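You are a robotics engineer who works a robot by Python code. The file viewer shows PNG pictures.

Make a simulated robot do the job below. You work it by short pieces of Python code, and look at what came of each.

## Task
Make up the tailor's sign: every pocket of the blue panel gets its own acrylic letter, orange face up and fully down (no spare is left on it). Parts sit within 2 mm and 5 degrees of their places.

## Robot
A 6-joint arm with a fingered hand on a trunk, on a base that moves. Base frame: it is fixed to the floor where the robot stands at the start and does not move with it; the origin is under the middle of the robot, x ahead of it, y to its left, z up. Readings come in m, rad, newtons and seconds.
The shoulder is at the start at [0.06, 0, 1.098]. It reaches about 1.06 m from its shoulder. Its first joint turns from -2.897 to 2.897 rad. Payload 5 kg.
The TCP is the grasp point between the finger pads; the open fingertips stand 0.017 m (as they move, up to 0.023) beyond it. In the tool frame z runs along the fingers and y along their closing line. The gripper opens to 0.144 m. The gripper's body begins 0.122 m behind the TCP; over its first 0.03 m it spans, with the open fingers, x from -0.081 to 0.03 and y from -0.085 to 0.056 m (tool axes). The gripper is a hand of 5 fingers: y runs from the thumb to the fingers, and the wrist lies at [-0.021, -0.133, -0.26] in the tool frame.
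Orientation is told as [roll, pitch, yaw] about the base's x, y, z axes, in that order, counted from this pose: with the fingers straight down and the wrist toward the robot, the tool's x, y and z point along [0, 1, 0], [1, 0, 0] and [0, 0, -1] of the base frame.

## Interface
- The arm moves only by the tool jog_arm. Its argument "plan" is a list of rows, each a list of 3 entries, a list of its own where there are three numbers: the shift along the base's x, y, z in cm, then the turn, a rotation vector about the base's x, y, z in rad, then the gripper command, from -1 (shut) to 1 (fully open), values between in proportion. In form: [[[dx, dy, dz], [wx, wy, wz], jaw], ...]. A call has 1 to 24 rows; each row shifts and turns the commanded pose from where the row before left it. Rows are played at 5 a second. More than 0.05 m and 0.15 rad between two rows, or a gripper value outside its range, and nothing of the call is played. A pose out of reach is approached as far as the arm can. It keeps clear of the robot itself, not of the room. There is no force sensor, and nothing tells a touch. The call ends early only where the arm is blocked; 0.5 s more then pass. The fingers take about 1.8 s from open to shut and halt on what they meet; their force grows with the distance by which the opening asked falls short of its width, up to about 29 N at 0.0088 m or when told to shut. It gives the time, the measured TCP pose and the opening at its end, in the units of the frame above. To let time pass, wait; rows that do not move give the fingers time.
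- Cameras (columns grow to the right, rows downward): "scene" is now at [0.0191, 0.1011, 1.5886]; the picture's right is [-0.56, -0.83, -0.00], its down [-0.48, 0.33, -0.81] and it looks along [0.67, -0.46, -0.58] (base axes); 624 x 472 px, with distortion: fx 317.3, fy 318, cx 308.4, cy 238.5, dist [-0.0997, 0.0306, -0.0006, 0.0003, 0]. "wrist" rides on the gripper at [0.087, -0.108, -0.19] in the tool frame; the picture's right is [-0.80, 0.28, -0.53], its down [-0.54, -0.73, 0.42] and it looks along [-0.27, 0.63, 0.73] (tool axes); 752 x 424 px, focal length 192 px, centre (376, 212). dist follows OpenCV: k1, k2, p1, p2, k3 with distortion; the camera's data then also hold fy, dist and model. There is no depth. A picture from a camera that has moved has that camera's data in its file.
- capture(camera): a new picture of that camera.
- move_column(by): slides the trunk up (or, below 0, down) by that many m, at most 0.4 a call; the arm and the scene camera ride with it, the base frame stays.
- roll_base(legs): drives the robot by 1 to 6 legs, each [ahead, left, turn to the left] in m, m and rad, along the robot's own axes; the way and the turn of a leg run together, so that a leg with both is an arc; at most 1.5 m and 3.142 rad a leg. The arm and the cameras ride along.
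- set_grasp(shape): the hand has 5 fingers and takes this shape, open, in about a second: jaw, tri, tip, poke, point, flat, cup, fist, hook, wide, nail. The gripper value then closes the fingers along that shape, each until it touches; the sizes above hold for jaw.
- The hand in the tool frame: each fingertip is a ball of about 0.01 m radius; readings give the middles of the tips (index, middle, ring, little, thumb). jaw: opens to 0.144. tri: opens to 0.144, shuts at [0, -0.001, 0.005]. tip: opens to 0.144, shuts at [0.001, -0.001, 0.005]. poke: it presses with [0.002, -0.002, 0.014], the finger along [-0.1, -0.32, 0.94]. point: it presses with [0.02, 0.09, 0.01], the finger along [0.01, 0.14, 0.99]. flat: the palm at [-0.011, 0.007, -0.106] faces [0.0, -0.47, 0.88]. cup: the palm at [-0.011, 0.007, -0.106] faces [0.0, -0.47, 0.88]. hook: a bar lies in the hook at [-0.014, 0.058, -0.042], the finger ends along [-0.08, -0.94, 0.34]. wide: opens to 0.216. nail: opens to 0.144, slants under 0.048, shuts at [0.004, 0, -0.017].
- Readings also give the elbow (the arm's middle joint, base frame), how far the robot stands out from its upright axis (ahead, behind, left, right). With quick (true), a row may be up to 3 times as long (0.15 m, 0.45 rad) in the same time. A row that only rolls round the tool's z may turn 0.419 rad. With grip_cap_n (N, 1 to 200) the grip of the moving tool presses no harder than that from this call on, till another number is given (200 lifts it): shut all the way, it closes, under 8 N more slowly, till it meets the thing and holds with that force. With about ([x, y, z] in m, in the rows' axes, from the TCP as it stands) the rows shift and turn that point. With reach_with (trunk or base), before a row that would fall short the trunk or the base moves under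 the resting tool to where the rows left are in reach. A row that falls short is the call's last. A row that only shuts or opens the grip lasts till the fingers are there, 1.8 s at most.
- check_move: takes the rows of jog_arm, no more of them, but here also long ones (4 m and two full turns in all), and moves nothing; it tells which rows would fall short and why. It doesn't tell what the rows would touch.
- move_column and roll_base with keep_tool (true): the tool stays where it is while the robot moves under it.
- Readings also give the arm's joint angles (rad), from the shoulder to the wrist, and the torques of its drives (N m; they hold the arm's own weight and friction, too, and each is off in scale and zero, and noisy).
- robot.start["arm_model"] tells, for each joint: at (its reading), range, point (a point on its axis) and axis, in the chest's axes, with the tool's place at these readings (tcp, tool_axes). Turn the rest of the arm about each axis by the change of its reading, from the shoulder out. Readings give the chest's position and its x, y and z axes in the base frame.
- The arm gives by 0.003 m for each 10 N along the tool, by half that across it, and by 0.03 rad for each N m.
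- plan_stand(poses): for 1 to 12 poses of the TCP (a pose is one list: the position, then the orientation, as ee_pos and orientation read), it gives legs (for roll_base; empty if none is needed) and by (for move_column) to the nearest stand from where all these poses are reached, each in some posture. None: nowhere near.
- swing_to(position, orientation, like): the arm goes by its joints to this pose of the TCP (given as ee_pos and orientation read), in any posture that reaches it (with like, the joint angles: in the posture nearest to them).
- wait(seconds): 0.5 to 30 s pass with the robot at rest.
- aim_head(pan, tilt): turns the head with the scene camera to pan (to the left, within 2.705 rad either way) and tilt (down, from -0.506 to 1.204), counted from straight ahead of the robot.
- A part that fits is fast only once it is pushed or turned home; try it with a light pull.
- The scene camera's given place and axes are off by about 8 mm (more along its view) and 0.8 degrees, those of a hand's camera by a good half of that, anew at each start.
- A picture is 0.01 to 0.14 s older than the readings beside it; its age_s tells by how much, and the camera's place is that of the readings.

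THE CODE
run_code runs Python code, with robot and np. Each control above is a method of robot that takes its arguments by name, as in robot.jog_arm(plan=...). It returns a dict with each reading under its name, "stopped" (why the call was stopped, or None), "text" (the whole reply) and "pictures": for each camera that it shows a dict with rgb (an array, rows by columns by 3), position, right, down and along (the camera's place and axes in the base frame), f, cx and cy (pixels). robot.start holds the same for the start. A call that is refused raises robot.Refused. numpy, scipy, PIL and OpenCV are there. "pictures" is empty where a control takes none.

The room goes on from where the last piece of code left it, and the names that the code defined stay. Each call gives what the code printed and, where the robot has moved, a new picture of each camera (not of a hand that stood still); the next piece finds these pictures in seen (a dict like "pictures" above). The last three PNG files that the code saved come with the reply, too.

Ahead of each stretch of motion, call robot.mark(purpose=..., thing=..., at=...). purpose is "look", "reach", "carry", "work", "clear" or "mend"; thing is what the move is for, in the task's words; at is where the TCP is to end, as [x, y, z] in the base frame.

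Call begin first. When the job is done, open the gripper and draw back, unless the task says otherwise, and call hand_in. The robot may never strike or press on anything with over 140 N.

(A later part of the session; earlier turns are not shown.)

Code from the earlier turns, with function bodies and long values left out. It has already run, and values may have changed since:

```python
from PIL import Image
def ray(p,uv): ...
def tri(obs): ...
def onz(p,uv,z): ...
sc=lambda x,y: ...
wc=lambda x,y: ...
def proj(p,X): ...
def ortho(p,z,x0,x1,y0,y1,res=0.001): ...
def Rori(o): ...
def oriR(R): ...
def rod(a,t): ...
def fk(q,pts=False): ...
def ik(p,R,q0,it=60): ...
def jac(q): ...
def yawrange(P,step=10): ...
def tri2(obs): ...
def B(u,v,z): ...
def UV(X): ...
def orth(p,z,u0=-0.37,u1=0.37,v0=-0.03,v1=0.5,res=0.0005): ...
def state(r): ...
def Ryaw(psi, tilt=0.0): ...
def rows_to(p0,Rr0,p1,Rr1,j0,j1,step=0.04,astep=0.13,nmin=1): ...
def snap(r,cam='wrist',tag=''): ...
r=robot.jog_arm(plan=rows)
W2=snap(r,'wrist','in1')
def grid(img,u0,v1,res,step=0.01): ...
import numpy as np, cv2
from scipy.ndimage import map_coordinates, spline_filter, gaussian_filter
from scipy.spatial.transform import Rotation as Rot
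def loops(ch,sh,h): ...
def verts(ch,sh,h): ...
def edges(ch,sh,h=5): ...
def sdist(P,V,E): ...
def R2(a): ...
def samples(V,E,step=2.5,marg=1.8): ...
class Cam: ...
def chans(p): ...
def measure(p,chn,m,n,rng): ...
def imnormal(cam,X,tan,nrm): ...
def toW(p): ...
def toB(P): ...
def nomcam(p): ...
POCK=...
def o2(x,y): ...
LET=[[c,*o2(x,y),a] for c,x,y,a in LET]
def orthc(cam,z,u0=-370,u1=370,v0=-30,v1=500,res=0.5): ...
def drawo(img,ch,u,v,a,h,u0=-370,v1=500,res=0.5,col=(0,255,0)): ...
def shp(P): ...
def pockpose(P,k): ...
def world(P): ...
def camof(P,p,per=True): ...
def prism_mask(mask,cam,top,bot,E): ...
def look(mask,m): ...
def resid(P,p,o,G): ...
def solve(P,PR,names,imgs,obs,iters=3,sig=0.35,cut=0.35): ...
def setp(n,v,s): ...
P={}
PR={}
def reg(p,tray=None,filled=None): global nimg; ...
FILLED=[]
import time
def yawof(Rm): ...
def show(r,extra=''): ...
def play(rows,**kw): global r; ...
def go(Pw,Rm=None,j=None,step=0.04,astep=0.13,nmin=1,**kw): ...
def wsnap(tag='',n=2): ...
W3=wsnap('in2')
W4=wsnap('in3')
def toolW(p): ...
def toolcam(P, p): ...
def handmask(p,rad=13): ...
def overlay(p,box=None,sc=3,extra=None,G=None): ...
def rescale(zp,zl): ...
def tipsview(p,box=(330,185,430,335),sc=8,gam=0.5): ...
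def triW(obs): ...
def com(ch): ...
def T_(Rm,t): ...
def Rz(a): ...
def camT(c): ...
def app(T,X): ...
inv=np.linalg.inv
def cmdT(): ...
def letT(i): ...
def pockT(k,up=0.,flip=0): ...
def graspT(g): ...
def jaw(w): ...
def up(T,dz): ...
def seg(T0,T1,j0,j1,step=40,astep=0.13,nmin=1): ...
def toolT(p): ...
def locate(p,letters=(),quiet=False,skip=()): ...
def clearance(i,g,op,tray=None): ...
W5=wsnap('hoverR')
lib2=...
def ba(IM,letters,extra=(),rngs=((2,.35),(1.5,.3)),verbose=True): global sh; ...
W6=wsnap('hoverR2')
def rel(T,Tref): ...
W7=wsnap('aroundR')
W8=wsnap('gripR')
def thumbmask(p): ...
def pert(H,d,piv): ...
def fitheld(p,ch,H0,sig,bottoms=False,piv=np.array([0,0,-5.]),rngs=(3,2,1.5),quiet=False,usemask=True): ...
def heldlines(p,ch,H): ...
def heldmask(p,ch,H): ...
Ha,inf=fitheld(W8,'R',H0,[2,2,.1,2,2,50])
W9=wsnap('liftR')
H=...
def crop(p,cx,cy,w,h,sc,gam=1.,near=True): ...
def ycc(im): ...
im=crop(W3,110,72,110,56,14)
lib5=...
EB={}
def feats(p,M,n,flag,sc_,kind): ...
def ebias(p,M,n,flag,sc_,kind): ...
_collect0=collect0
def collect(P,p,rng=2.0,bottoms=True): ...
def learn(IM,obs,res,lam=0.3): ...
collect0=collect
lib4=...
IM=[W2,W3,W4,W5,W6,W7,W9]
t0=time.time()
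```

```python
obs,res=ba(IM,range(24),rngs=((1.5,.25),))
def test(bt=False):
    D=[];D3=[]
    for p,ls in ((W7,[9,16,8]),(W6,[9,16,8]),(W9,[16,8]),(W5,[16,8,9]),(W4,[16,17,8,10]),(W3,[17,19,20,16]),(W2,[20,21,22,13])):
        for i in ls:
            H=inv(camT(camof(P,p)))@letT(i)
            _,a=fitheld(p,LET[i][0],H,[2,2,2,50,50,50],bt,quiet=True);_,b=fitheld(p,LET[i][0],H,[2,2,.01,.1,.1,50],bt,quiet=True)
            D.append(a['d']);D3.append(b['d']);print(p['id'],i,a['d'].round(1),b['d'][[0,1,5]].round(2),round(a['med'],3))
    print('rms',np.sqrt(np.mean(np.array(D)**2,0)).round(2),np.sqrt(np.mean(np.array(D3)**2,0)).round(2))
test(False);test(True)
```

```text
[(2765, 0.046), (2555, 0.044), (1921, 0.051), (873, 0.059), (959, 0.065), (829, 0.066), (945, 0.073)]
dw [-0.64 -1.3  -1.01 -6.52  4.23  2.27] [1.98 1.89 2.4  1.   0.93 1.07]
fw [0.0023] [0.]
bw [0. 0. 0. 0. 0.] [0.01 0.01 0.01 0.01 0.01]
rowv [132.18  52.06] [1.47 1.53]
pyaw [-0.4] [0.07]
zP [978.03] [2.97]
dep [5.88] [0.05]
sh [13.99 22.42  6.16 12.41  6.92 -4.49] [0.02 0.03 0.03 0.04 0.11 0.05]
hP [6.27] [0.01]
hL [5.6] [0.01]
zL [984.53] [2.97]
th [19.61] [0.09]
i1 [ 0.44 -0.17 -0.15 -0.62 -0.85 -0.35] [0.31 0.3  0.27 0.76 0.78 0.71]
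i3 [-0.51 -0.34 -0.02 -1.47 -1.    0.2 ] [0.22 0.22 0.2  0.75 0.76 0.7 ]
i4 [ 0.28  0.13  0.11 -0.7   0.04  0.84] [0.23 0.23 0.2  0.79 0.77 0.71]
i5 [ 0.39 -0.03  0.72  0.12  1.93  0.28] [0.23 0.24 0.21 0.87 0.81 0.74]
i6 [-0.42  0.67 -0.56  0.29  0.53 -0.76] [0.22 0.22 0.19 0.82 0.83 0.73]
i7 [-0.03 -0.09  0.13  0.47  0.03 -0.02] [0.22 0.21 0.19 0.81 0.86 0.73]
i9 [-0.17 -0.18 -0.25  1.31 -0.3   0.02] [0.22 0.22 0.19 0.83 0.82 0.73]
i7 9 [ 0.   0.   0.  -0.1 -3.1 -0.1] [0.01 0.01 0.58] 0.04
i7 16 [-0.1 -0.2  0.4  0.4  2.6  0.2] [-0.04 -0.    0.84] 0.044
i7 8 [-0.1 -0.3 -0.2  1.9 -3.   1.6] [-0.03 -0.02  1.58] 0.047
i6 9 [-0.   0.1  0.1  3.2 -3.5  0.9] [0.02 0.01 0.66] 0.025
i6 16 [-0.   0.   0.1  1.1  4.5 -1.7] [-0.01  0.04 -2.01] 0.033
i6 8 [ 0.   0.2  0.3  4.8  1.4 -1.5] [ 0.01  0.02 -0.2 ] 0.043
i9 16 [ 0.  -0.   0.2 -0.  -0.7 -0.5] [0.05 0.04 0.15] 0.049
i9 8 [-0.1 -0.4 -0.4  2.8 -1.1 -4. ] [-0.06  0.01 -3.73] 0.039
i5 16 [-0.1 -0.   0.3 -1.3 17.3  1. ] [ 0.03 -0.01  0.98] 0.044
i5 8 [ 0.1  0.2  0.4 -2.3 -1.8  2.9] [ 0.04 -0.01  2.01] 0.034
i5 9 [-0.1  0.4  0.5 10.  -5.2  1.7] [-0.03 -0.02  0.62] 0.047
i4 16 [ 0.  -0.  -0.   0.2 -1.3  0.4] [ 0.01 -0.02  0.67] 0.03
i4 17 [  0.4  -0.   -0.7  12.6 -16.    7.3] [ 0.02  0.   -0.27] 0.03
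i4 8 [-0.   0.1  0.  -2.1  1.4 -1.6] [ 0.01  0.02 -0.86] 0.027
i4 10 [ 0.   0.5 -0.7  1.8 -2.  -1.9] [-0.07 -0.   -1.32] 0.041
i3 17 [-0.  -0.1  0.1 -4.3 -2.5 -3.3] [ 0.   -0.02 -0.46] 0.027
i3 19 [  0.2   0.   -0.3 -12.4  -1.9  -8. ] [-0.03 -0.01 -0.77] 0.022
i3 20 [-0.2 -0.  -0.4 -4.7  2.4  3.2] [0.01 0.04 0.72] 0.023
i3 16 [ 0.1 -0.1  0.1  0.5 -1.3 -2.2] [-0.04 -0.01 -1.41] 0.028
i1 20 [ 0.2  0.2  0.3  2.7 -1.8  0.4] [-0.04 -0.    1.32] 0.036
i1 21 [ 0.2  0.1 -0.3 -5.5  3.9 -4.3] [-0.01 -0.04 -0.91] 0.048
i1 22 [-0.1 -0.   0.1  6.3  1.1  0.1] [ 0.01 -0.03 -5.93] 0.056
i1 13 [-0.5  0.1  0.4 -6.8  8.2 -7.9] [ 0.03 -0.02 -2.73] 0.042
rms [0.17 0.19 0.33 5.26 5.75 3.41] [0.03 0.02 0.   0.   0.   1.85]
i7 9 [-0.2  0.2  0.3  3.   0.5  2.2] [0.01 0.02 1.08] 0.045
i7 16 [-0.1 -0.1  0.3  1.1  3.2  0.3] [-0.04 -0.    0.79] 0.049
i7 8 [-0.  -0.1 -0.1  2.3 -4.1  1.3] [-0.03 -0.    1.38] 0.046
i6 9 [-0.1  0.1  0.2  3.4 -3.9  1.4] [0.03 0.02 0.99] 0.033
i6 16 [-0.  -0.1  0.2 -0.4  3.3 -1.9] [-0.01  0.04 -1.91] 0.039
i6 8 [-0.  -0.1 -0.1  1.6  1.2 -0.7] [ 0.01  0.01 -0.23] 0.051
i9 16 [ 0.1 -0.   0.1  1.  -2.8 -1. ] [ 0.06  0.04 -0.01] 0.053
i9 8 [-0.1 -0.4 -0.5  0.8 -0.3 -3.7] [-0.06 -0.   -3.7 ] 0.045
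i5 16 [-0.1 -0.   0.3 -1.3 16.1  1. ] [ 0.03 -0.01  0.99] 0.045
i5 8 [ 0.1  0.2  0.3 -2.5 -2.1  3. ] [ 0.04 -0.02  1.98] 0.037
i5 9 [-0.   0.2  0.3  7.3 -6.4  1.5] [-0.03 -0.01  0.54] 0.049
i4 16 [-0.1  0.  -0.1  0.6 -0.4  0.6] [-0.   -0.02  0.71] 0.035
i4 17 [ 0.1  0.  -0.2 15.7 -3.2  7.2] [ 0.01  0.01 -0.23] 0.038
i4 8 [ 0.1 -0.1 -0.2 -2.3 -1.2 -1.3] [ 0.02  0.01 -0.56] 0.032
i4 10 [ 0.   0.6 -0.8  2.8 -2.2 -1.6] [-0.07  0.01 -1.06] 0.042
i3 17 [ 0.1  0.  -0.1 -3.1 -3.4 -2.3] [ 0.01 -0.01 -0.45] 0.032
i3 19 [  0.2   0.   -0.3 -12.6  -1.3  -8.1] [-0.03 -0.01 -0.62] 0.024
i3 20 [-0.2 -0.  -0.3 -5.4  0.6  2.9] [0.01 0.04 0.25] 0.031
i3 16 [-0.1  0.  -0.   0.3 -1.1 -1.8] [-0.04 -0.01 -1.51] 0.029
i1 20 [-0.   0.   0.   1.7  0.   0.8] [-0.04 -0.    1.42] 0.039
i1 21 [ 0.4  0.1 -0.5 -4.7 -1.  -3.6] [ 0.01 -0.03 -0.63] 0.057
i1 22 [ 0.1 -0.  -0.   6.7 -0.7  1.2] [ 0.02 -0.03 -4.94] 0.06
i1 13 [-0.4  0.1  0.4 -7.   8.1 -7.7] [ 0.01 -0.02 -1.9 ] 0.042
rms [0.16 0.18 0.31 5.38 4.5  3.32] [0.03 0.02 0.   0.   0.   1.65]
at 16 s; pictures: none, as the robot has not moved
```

```python
for k in range(4):
    learn(IM,obs,res);obs,res=ba(IM,range(24),rngs=((1.5,.25),),verbose=False);print(P['dep'],P['zP'],P['zL'],P['fw'],P['hP'],P['th'])
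locate(W8);locate(W9)
H7=inv(camT(camof(P,W8)))@letT(9)
Ha,inf=fitheld(W8,'R',H7,[2,2,.1,2,2,50])
Hb,inf=fitheld(W8,'R',Ha,[2,2,2,50,50,50],True)
Hc,inf=fitheld(W8,'R',Ha,[2,2,2,50,50,50],False)
H1,inf=fitheld(W9,'R',Ha,[2,2,2,50,50,50],True)
H2,inf=fitheld(W9,'R',Ha,[2,2,2,50,50,50],False)
H3,inf=fitheld(W9,'R',Ha,[1,1,.4,15,15,50],True)
TC=camT(toolcam(P,W9))
def toolfor(Tl,H): return Tl@inv(H)@inv(TC)
Tp=toolfor(pockT(5,8),H3);print(Tp)
Tm=Tp.copy();Tm[2,3]=cmdT()[2,3]+3
rows=seg(cmdT(),Tm,-1,-1)+seg(Tm,Tp,-1,-1);print(len(rows),robot.check_move(plan=rows)['text'])
```

```text
P 4680 mad before 0.097 after 0.059
C 4947 mad before 0.188 after 0.046
B 1220 mad before 0.115 after 0.050
[5.9343] [978.0266] [984.4952] [0.0024] [6.2823] [19.6123]
P 4662 mad before 0.099 after 0.059
C 4948 mad before 0.189 after 0.046
B 1219 mad before 0.114 after 0.051
[5.9706] [978.0258] [984.4723] [0.0024] [6.2877] [19.613]
P 4652 mad before 0.100 after 0.059
C 4948 mad before 0.189 after 0.047
B 1218 mad before 0.113 after 0.051
[5.9954] [978.0248] [984.4554] [0.0025] [6.2914] [19.6134]
P 4645 mad before 0.101 after 0.059
C 4948 mad before 0.190 after 0.047
B 1218 mad before 0.111 after 0.051
[6.012] [978.0237] [984.4436] [0.0025] [6.2938] [19.6135]
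loc i8 n 382 293 med 0.063 [ 0.05 -0.02  0.05  0.63 -0.19  0.08] []
loc i9 n 479 356 med 0.074 [-0.18 -0.16 -0.28  1.37 -0.28  0.04] []
held R n 95 med 0.058 d [-1.38  0.22 -0.    0.13  0.14 23.15] sd [0.09 0.08 0.1  1.95 1.94 3.86] b -0.05
held R n 127 med 0.057 d [-0.01  0.08  0.03  5.48 -1.19  2.21] sd [0.41 0.29 0.67 6.92 6.97 4.9 ] b -0.05
held R n 95 med 0.060 d [-0.15  0.14  0.22  3.98  4.04  2.97] sd [0.55 0.4  0.86 9.22 9.75 5.98] b -0.05
held R n 130 med 0.090 d [-0.36  1.35  1.29 20.65 -1.37 18.92] sd [0.41 0.29 0.67 7.05 6.98 4.89] b -0.06
held R n 97 med 0.070 d [  0.24   0.86   0.41  10.68 -10.1   13.93] sd [0.55 0.4  0.86 9.45 9.85 6.  ] b -0.08
held R n 130 med 0.107 d [ 0.26  0.87  0.26 13.96 -3.3  17.7 ] sd [0.22 0.17 0.34 6.78 6.33 4.87] b -0.03
[[   0.0428    0.9987    0.0285    8.7655]
 [   0.999    -0.0423   -0.0174  132.1022]
 [  -0.0161    0.0292   -0.9994 1003.6707]
 [   0.        0.        0.        1.    ]]
12 every row is in reach
fingertips at the last pose, as now bent (base frame): [[0.706, -0.382, 1.0], [0.705, -0.346, 1.087], [0.684, -0.334, 1.098], [0.668, -0.33, 1.105], [0.721, -0.329, 1.0]]
at 16 s; pictures: scene, wrist
```

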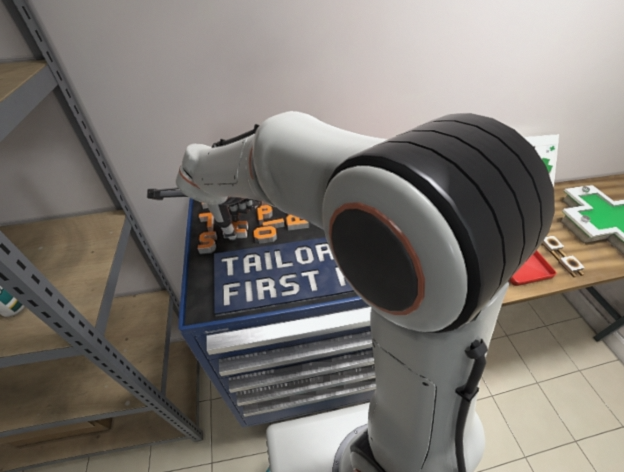

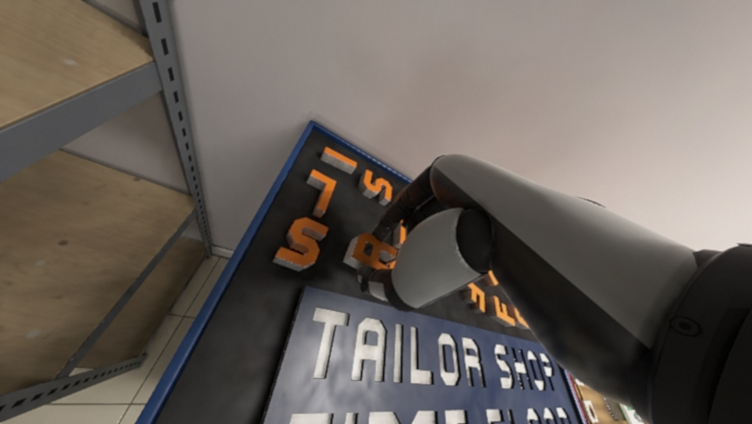

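```python
Tp=toolfor(pockT(5,4),H3)
Tm=up(Tp,8)
T0=cmdT();Tmid=T_(Rot.from_rotvec(0.6*Rot.from_matrix(Tm[:3,:3]@T0[:3,:3].T).as_rotvec()).as_matrix()@T0[:3,:3],T0[:3,3]*0.4+0.6*Tm[:3,3]);Tmid[2,3]=T0[2,3]+2
robot.mark(purpose='carry',thing='letter R',at=toB(up(Tp,-9)[:3,3]).tolist())
play(seg(T0,Tmid,-1,-1)+seg(Tmid,Tm,-1,-1)+seg(Tm,Tp,-1,-1))
W10=wsnap('overR5');heldmask(W10,'R',H3);locate(W10);print(rel(toolT(W10),cmdT()))
H4,inf=fitheld(W10,'R',H3,[2,2,2,50,50,50],False)
H4,inf=fitheld(W10,'R',H3,[1,1,.4,15,15,50],False)
def inpocket(p,H,k,flip=0):
    L=inv(pockT(k,0,flip))@camT(camof(P,p))@H
    return app(L,[0,0,-P['th'][0]])+[0,0,P['th'][0]],Rot.from_matrix(L[:3,:3]).as_rotvec()*1e3
print(inpocket(W10,H4,5))
Image.fromarray(overlay(W10,(300,180,450,330),8,heldlines(W10,'R',H4))).save('a.png')
```

```text
t 19.4 tcp [   8.5  132.8 1001.2] yaw -92.4 err mm [-0.3  0.7  1.5] mrad [-3. -1.  1.] gap 39.5 idx [ 0.9 27.9  4.5] thb [  1.  -26.5   4.1] stop None 
loc i10 n 243 1100 med 0.166 [ 3.44  2.54  1.25 -1.6   0.06 -2.26] []
(array([-0.24, -3.48,  0.9 ]), array([-7.5,  2.5,  2.7]))
held R n 97 med 0.062 d [ 0.47 -0.02 -0.54  0.19 -1.96  2.58] sd [ 0.55  0.43  0.88  9.36 10.1   5.94] b -0.04
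held R n 97 med 0.071 d [ 0.18  0.18 -0.09  1.    0.98  2.75] sd [0.23 0.2  0.36 7.75 7.42 5.44] b -0.05
(array([-0.0873, -3.4226,  4.8101]), array([-6.4745,  3.4698,  5.4458]))
at 19 s; pictures: scene, wrist, a.png
```

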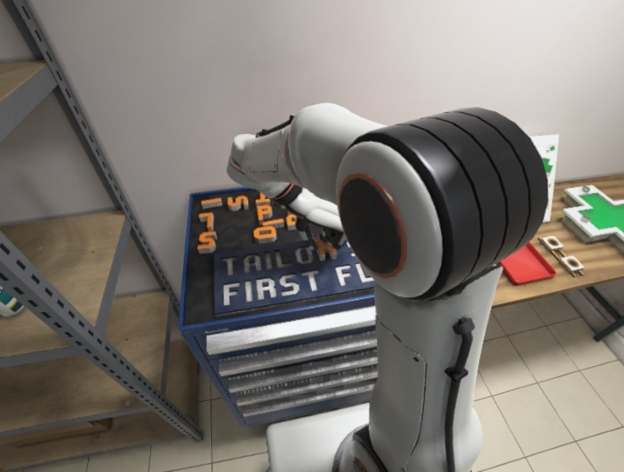

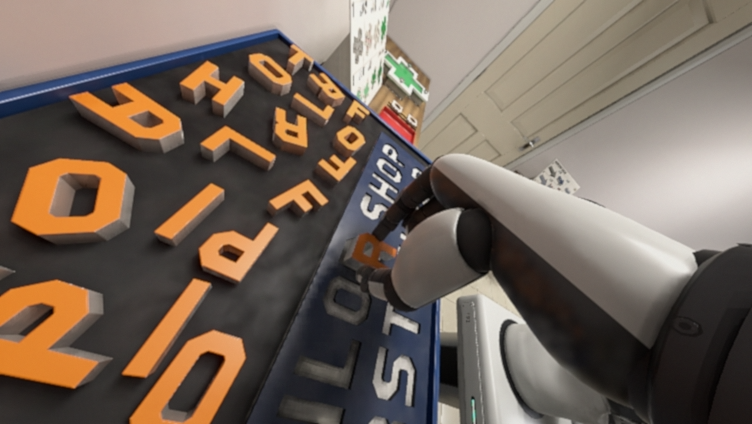

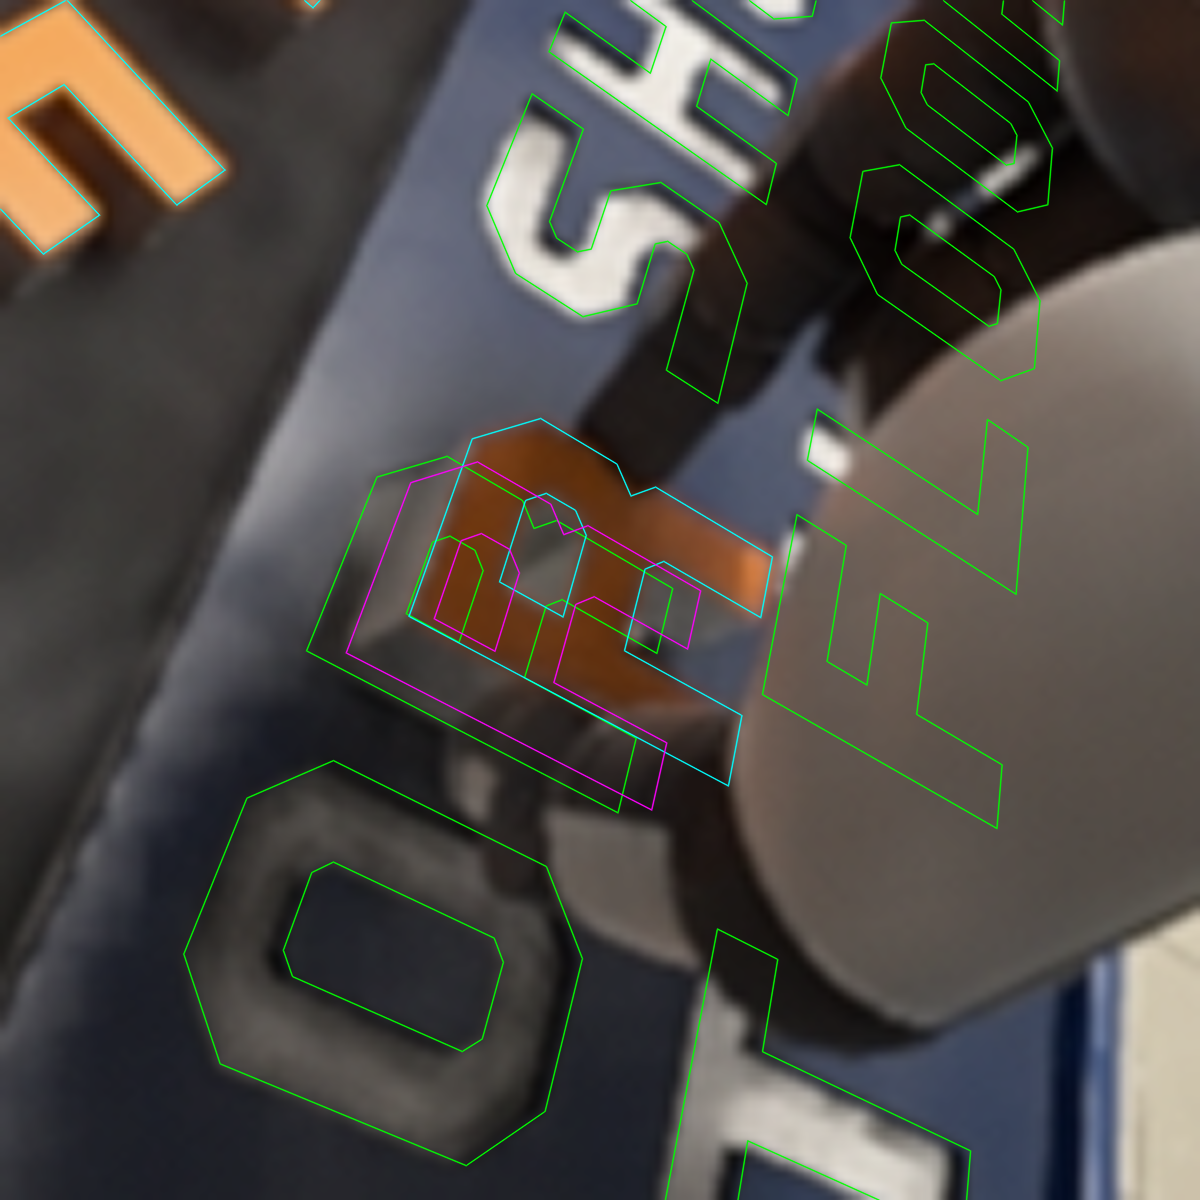

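```python
lib2=lib2.replace("(vi>70)&(vi-vo>30)&(g>13)","(vi>45)&(vi-vo>0.3*vi)&(g>0.13*vi)")
exec(lib2);collect0=collect;exec(lib5.replace("EB={}",""));open('lib2.py','w').write(lib2)
IM=[W2,W3,W4,W5,W6,W7,W9,W10]
obs,res=ba(IM,range(24),rngs=((2.5,.5),(2,.35),(1.5,.25)),verbose=False)
for k in range(3):
    learn(IM,obs,res);obs,res=ba(IM,range(24),rngs=((1.5,.25),),verbose=(k==2))
print(P['pu'].round(2),np.diff(P['pu']).round(2))
TC=camT(toolcam(P,W10));print(TC)
locate(W10);locate(W8);locate(W9)
H4,inf=fitheld(W10,'R',H3,[1,1,.4,15,15,50],False)
print(inpocket(W10,H4,5),rel(toolT(W10),cmdT()))
ft=np.array(r['fingertips'])*1000
print('tips in letter frame',app(inv(H4)@inv(TC),ft[[0,4]]))
Image.fromarray(np.hstack([tipsview(W10,(330,185,430,335),8,0.5),tipsview(W3,(330,185,430,335),8,0.5)])).save('a.png')
Image.fromarray(overlay(W10,(0,0,500,424),3)).save('b.png')
```

```text
P 4922 mad before 0.109 after 0.062
C 6099 mad before 0.198 after 0.060
B 1423 mad before 0.128 after 0.057
P 4920 mad before 0.110 after 0.061
C 6098 mad before 0.202 after 0.059
B 1422 mad before 0.133 after 0.055
P 4914 mad before 0.112 after 0.061
C 6096 mad before 0.204 after 0.058
B 1424 mad before 0.133 after 0.055
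[(2769, 0.051), (2567, 0.052), (1886, 0.057), (878, 0.066), (958, 0.064), (812, 0.068), (914, 0.069), (1644, 0.07)]
dw [ 1.64 -1.68  1.24 -6.67  4.28  1.69] [1.63 1.31 2.11 0.84 0.79 0.93]
fw [0.0035] [0.]
bw [ 0. -0.  0. -0. -0.] [0.01 0.01 0.01 0.01 0.01]
rowv [134.44  54.41] [0.34 0.35]
pyaw [-0.36] [0.05]
zP [978.22] [2.96]
dep [6.05] [0.05]
sh [13.96 22.39  6.15 12.41  6.94 -4.49] [0.02 0.02 0.03 0.03 0.1  0.05]
hP [6.29] [0.01]
hL [5.6] [0.01]
zL [984.72] [2.96]
th [19.52] [0.08]
i1 [ 0.44 -0.35 -0.16 -0.35 -1.6  -0.09] [0.3  0.29 0.26 0.71 0.73 0.67]
i3 [-0.42 -0.37 -0.13 -1.45 -1.55  0.41] [0.22 0.21 0.19 0.7  0.72 0.66]
i4 [ 0.42  0.21 -0.05 -1.07 -0.36  0.8 ] [0.19 0.2  0.17 0.75 0.73 0.67]
i5 [0.3  0.04 0.72 0.68 2.22 0.41] [0.22 0.24 0.21 0.84 0.77 0.71]
i6 [-0.45  0.61 -0.52  0.61  0.75 -0.56] [0.21 0.22 0.19 0.79 0.8  0.69]
i7 [-0.01 -0.15  0.15  0.87  0.2   0.21] [0.22 0.21 0.18 0.78 0.83 0.69]
i9 [-0.18 -0.25 -0.25  1.66 -0.23  0.22] [0.21 0.22 0.18 0.8  0.79 0.69]
i10 [-0.07  0.24  0.27 -1.54  0.97 -1.26] [0.34 0.36 0.3  0.76 0.85 0.69]
[-224.81 -171.72 -132.62  -95.09  -43.5     9.57   90.62  143.69  196.77  249.8  -223.21 -185.65 -146.55  -93.46  -40.33   39.13   89.09  140.62  193.73
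  246.84] [  53.08   39.1    37.53   51.58   53.08   81.05   53.06   53.09   53.02 -473.01   37.56   39.1    53.09   53.13   79.46   49.96   51.53   53.11   53.11]
[[  -0.7971   -0.5381   -0.274    86.4703]
 [   0.2787   -0.7304    0.6236 -105.9377]
 [  -0.5357    0.4207    0.7322 -190.8885]
 [   0.        0.        0.        1.    ]]
loc i10 n 345 1109 med 0.071 [-0.08  0.24  0.27 -1.52  1.   -1.26] []
loc i8 n 374 295 med 0.062 [ 0.06 -0.1   0.09  0.98  0.    0.3 ] []
loc i9 n 458 359 med 0.071 [-0.2  -0.23 -0.26  1.74 -0.16  0.24] []
held R n 99 med 0.079 d [ 0.18  0.11 -0.04  0.77 -2.84  1.94] sd [0.23 0.2  0.36 7.82 7.12 5.31] b -0.06
(array([ 0.284 , -3.925 ,  4.4732]), array([-7.2043, -1.1035,  3.3309])) (array([0.1 , 0.69, 0.71]), array([-7.5,  1.7,  1.6]))
tips in letter frame [[ 26.2132   1.9701  -5.5862]
 [-28.1355   4.127   -6.6292]]
at 19 s; pictures: a.png, b.png
```

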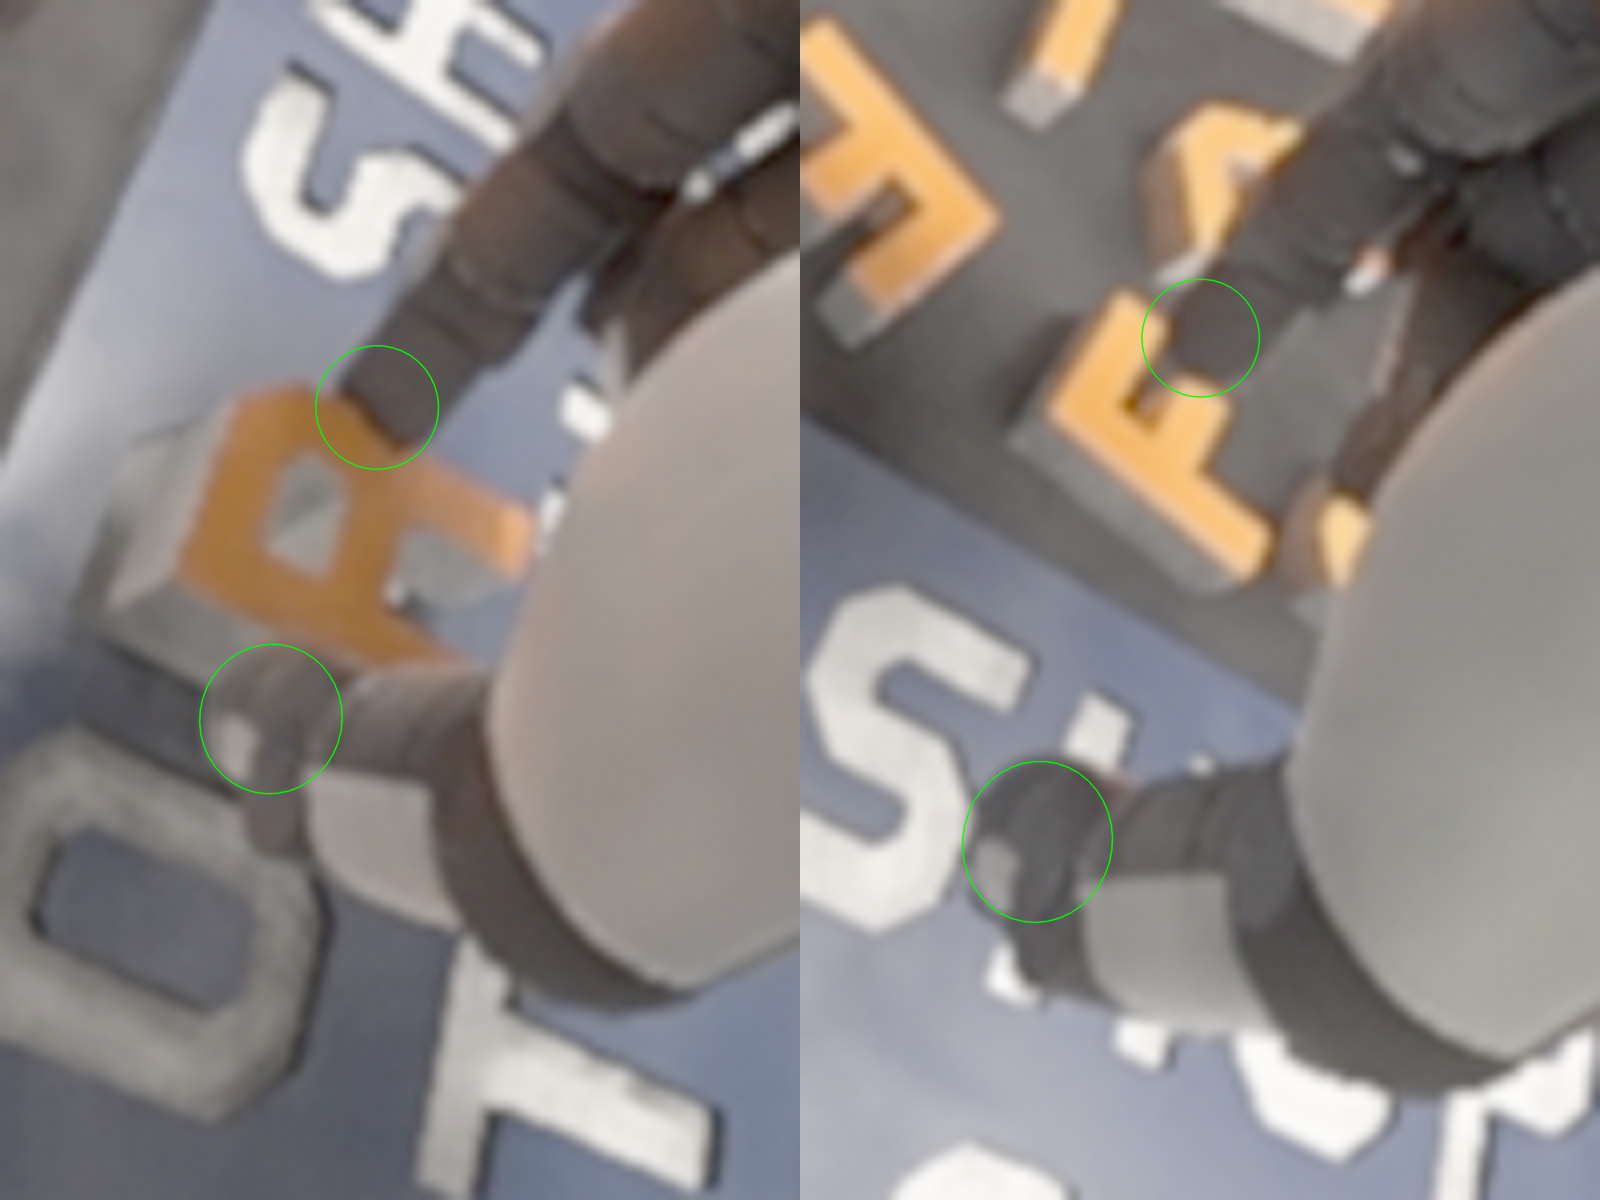

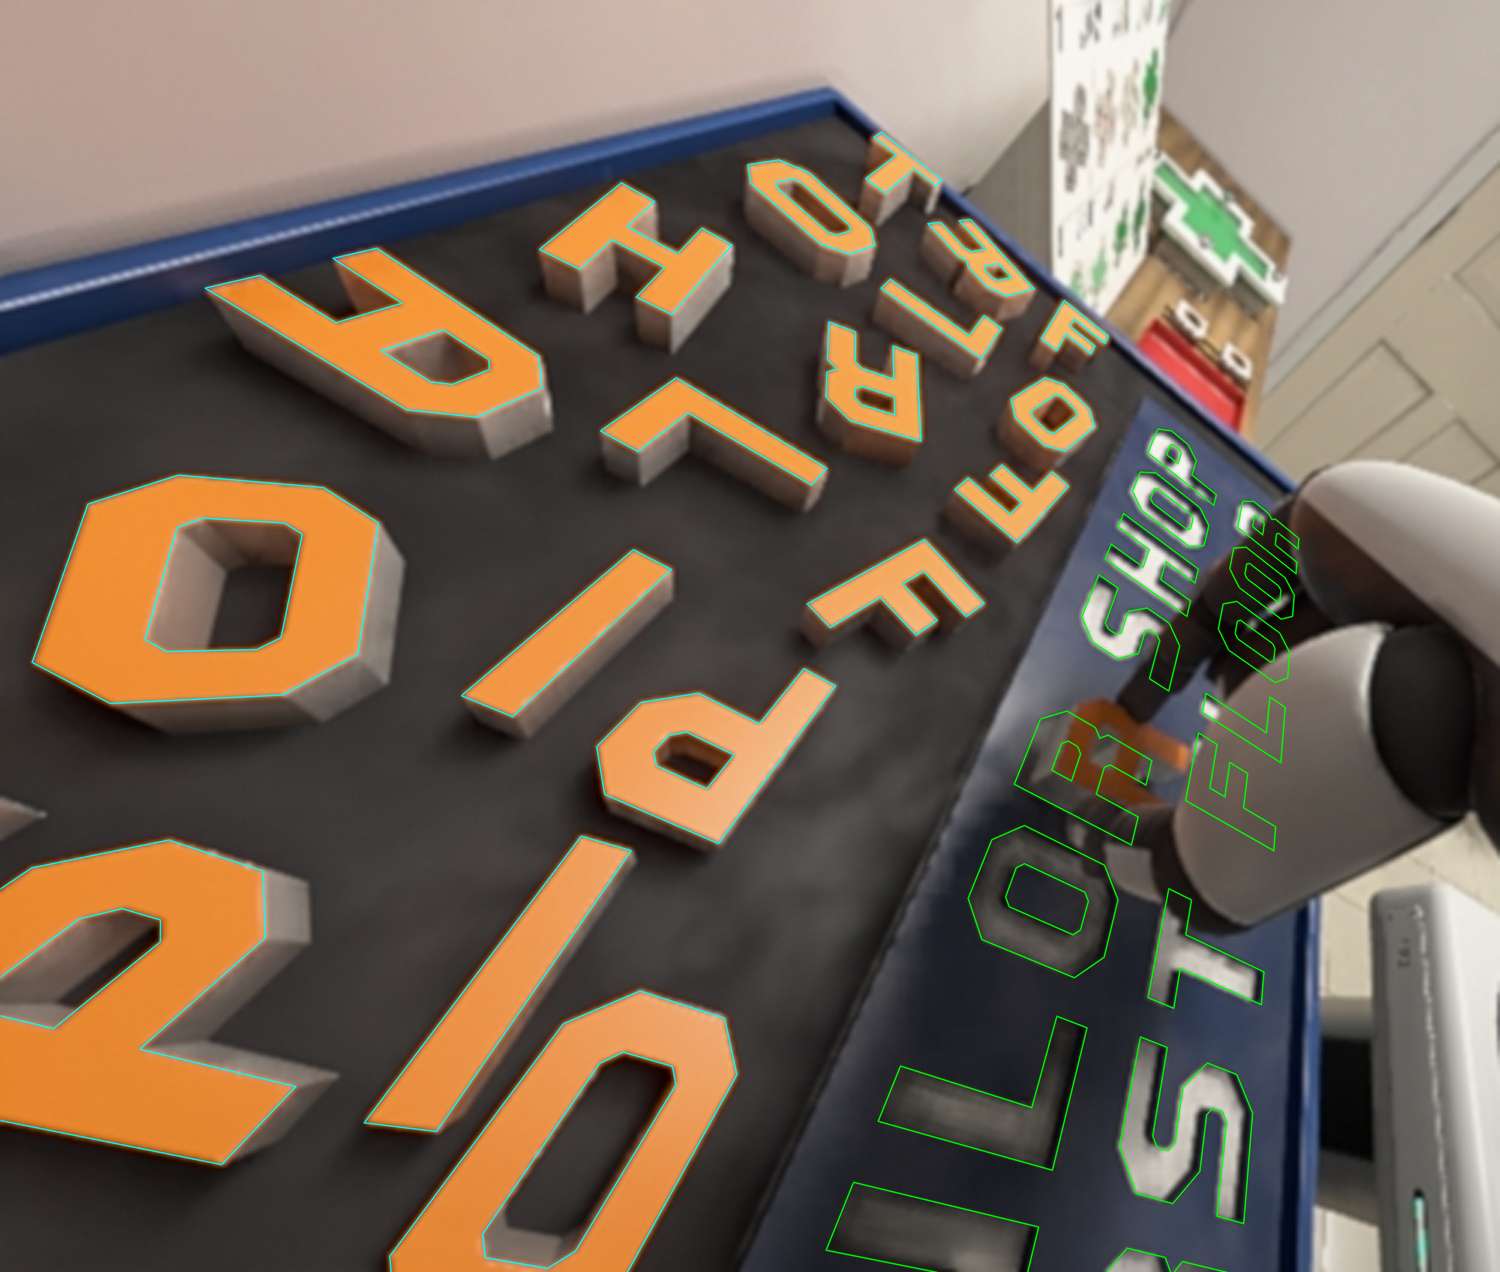

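```python
def align(p,H,k,upmm,flip=0,rot=1.):
    """commanded pose that brings the held letter over pocket k"""
    L=camT(camof(P,p))@H;Ld=pockT(k,upmm,flip)
    if rot<1:
        b=np.array([0,0,-P['th'][0]]);rv=Rot.from_matrix(Ld[:3,:3]@L[:3,:3].T).as_rotvec()*rot
        Rn=Rot.from_rotvec(rv).as_matrix()@L[:3,:3];Ld=T_(Rn,app(Ld,b)-Rn@b)
    return Ld@inv(L)@cmdT()
def check(ch,H,k,flip=0,sig=(1,1,.4,15,15,50),tag=''):
    p=wsnap(tag);heldmask(p,ch,H);locate(p,quiet=True);Hn,inf=fitheld(p,ch,H,sig,False,quiet=True);e=inpocket(p,Hn,k,flip)
    print('  pocket err',e[0].round(2),e[1].round(1),'| in hand',inf['d'].round(1),'n',inf['n'],'med %.2f'%inf['med'],'| tool-cmd',*rel(toolT(p),cmdT()))
    return p,Hn,e
play(seg(cmdT(),align(W10,H4,5,1.5),-1,-1));W11,H5,e=check('R',H4,5)
```

```text
t 20.0 tcp [  8.5 136.5 998. ] yaw -92.4 err mm [-0.   0.5  1.3] mrad [-6. -5.  4.] gap 39.5 idx [ 0.9 27.9  4.5] thb [  1.  -26.5   4.1] stop None 
  pocket err [ 0.07 -0.57  1.96] [-5.5 -3.9  0.8] | in hand [-0.  -0.1  0.  -5.3  0.7 -2.9] n 99 med 0.07 | tool-cmd [0.11 0.28 1.14] [-7.7 -3.   5.3]
at 20 s; pictures: scene, wrist
```

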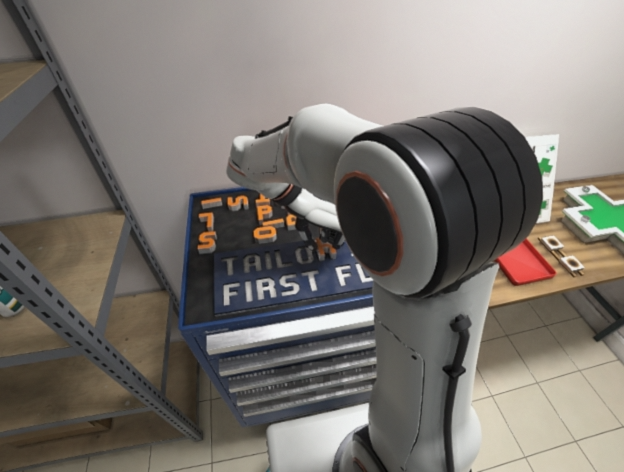

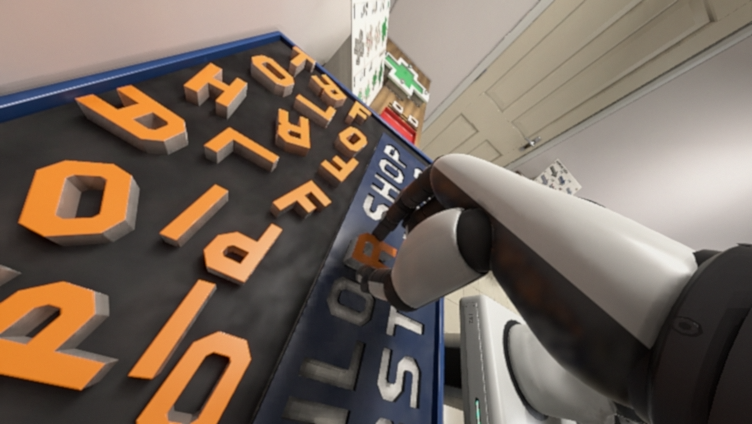

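```python
T1=align(W11,H5,5,0.9,rot=0);T2=up(T1,-2.4)
play(seg(cmdT(),T1,-1,-1)+seg(T1,T2,-1,-1));W12,H6,e=check('R',H5,5)
Image.fromarray(np.hstack([crop(W11,370,255,80,100,9,.5,False),crop(W12,370,255,80,100,9,.5,False)])).save('a.png')
```

```text
t 20.9 tcp [  9.1 137.2 994.1] yaw -92.2 err mm [0.7 0.8 0.8] mrad [4. 3. 7.] gap 39.5 idx [ 0.9 27.9  4.5] thb [  1.  -26.5   4.1] stop None 
  pocket err [-0.17  0.2  -2.39] [-2.7  3.4  2.8] | in hand [ 0.1 -0.  -0.  -6.   0.2  2.2] n 100 med 0.06 | tool-cmd [-0.03  0.46  0.28] [1.2 4.1 5.1]
at 21 s; pictures: scene, wrist, a.png
```

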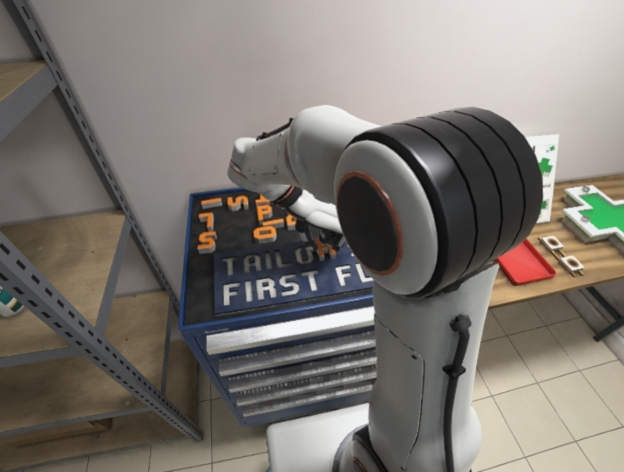

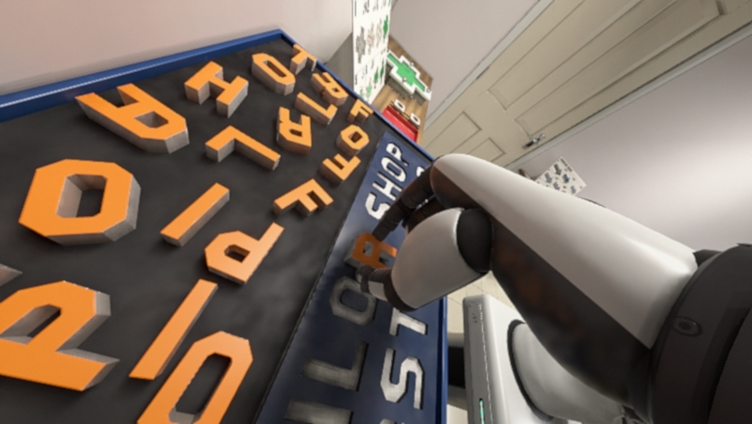

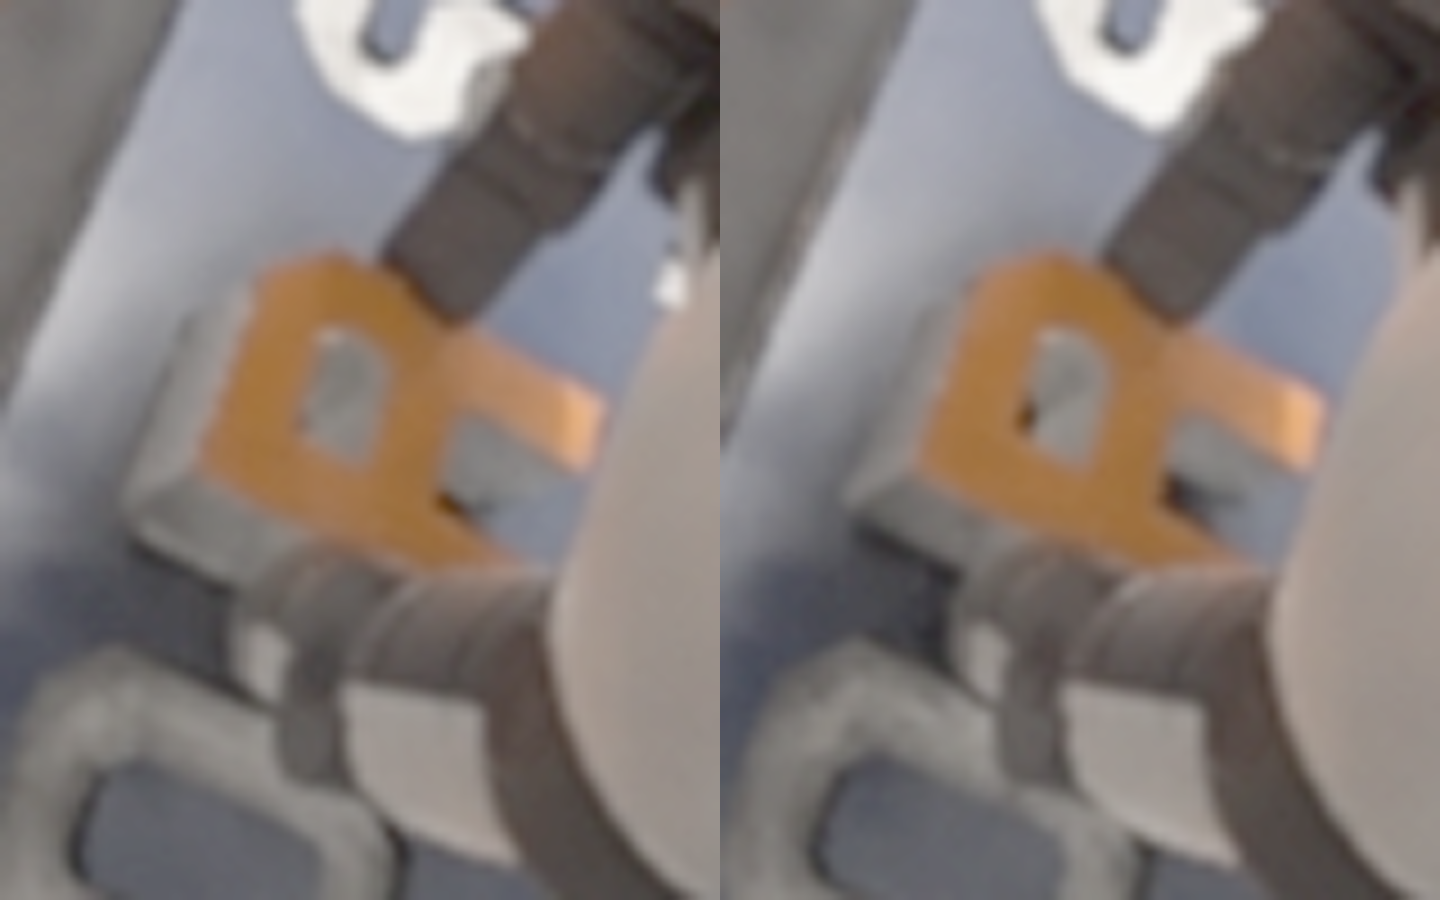

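```python
play(seg(cmdT(),up(cmdT(),-1.5),-1,-1));W13,H7,e=check('R',H6,5)
robot.mark(purpose='clear',thing='letter R',at=toB(up(cmdT(),28)[:3,3]).tolist())
play([[[0,0,0],[0,0,0],jaw(47)]])
def seated(p,k,flip=0,usemask=True):
    ch=POCK[k][0];H=inv(camT(camof(P,p)))@pockT(k,-P['dep'][0],flip)
    if 'mask' not in p: heldmask(p,ch,H);locate(p,quiet=True);H=inv(camT(camof(P,p)))@pockT(k,-P['dep'][0],flip)
    Hn,inf=fitheld(p,ch,H,[1.5,1.5,3,40,40,40],False,quiet=True,piv=np.zeros(3),usemask=usemask)
    print('  seat',k,ch,'d',inf['d'].round(1),'sd',inf['sd'].round(1),'n',inf['n'],'med %.2f'%inf['med']);return inf
W14=wsnap('relR5');inf=seated(W14,5)
Image.fromarray(np.hstack([crop(W13,370,255,80,100,9,.5,False),crop(W14,370,255,80,100,9,.5,False)])).save('a.png')
```

```text
t 21.5 tcp [  8.3 136.8 991.5] yaw -92.4 err mm [-0.1  0.3 -0.3] mrad [5. 3. 4.] gap 39.5 idx [ 0.7 29.3  5.5] thb [  1.  -26.5   4.1] stop None 
  pocket err [-0.18 -0.02 -3.6 ] [-1.  -0.2  2.6] | in hand [ 0.3 -0.  -0.   1.7 -2.9  0.2] n 100 med 0.07 | tool-cmd [-0.4   0.24  0.6 ] [1.2 3.4 4.8]
t 22.8 tcp [  8.  136.8 991.6] yaw -92.4 err mm [-0.5  0.3 -0.2] mrad [5. 3. 4.] gap 48.2 idx [ 1.  32.8  4.9] thb [  0.2 -33.7   4.5] stop None 
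  seat 5 R d [-0.3  0.2  0.2 -2.   2.7  2. ] sd [0.5 0.4 0.9 9.2 9.1 5.5] n 118 med 0.06
at 23 s; pictures: scene, wrist, a.png
```

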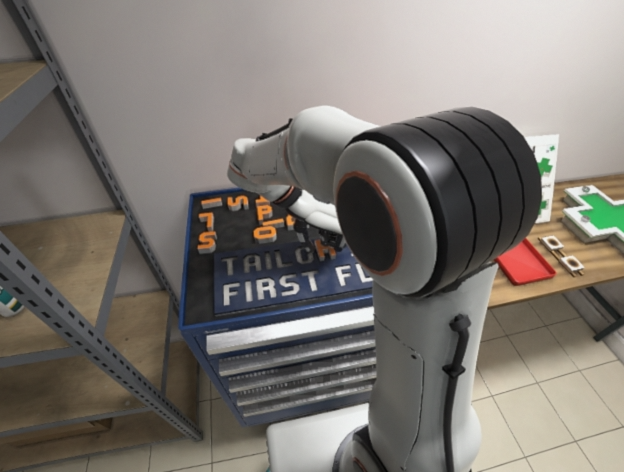

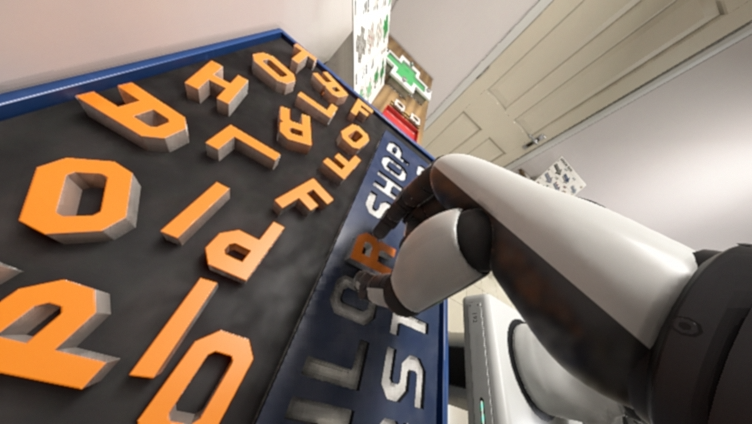

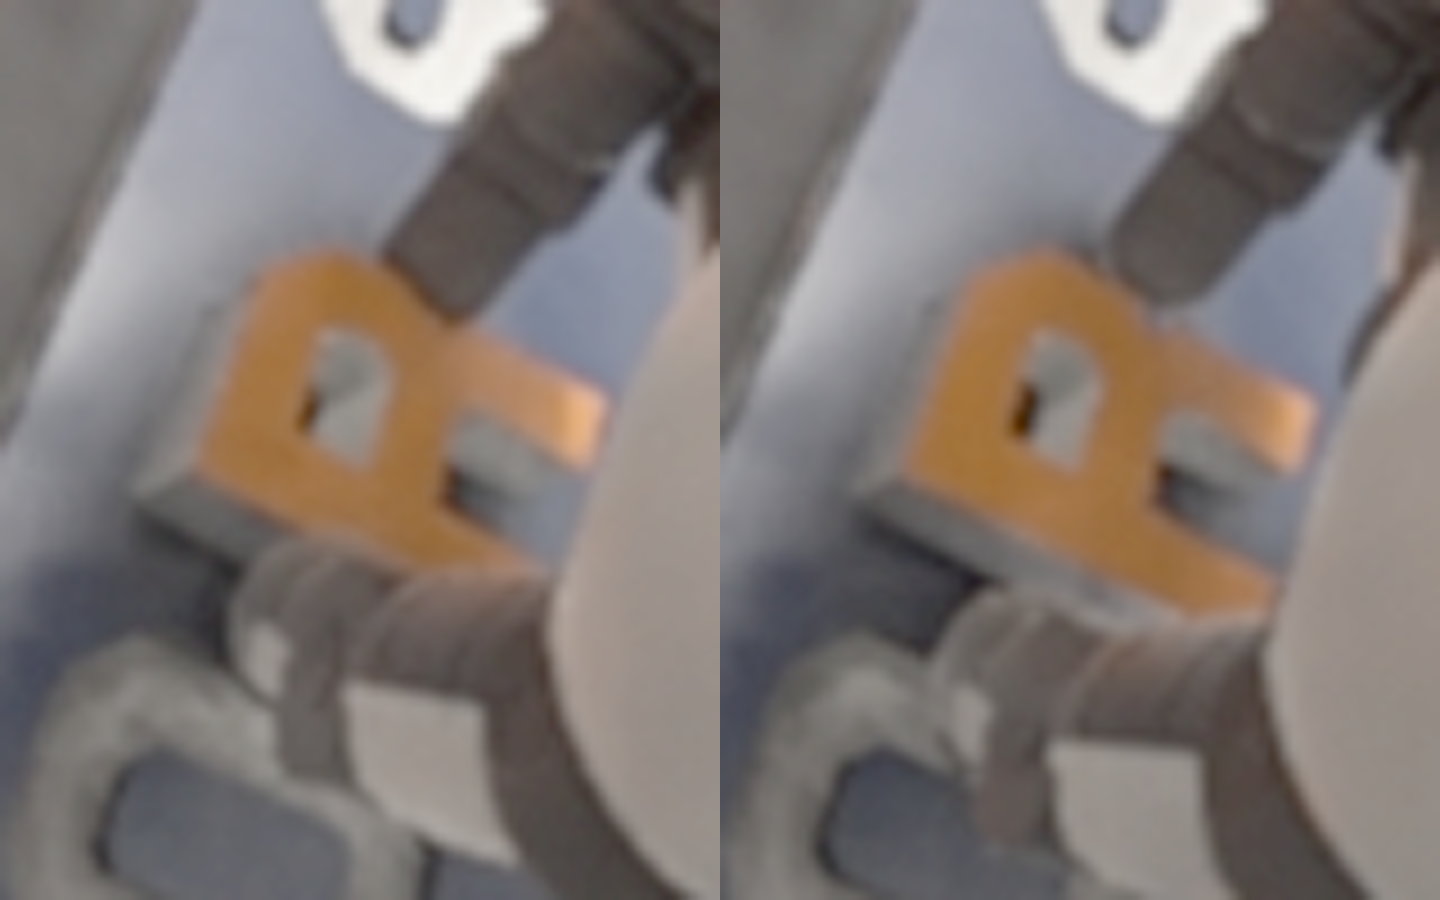

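```python
FILLED.append(5)
a=crop(W5,225,265,90,70,9,.5,False);b=crop(W8,222,250,90,70,9,.5,False)
Image.fromarray(np.hstack([a,b])).save('a.png')
c=camof(P,W5)
Image.fromarray(grid((255*(orthc(c,0,-700,-300,200,620,0.5)/255.)**.5).astype(np.uint8),-.7,.62,.0005,.02)).save('b.png')
c=camof(P,W10)
Image.fromarray(grid(orthc(c,975,-150,380,350,520,0.4),-.15,.52,.0004,.01)).save('c.png')
```

```text
at 23 s; pictures: a.png, b.png, c.png
```

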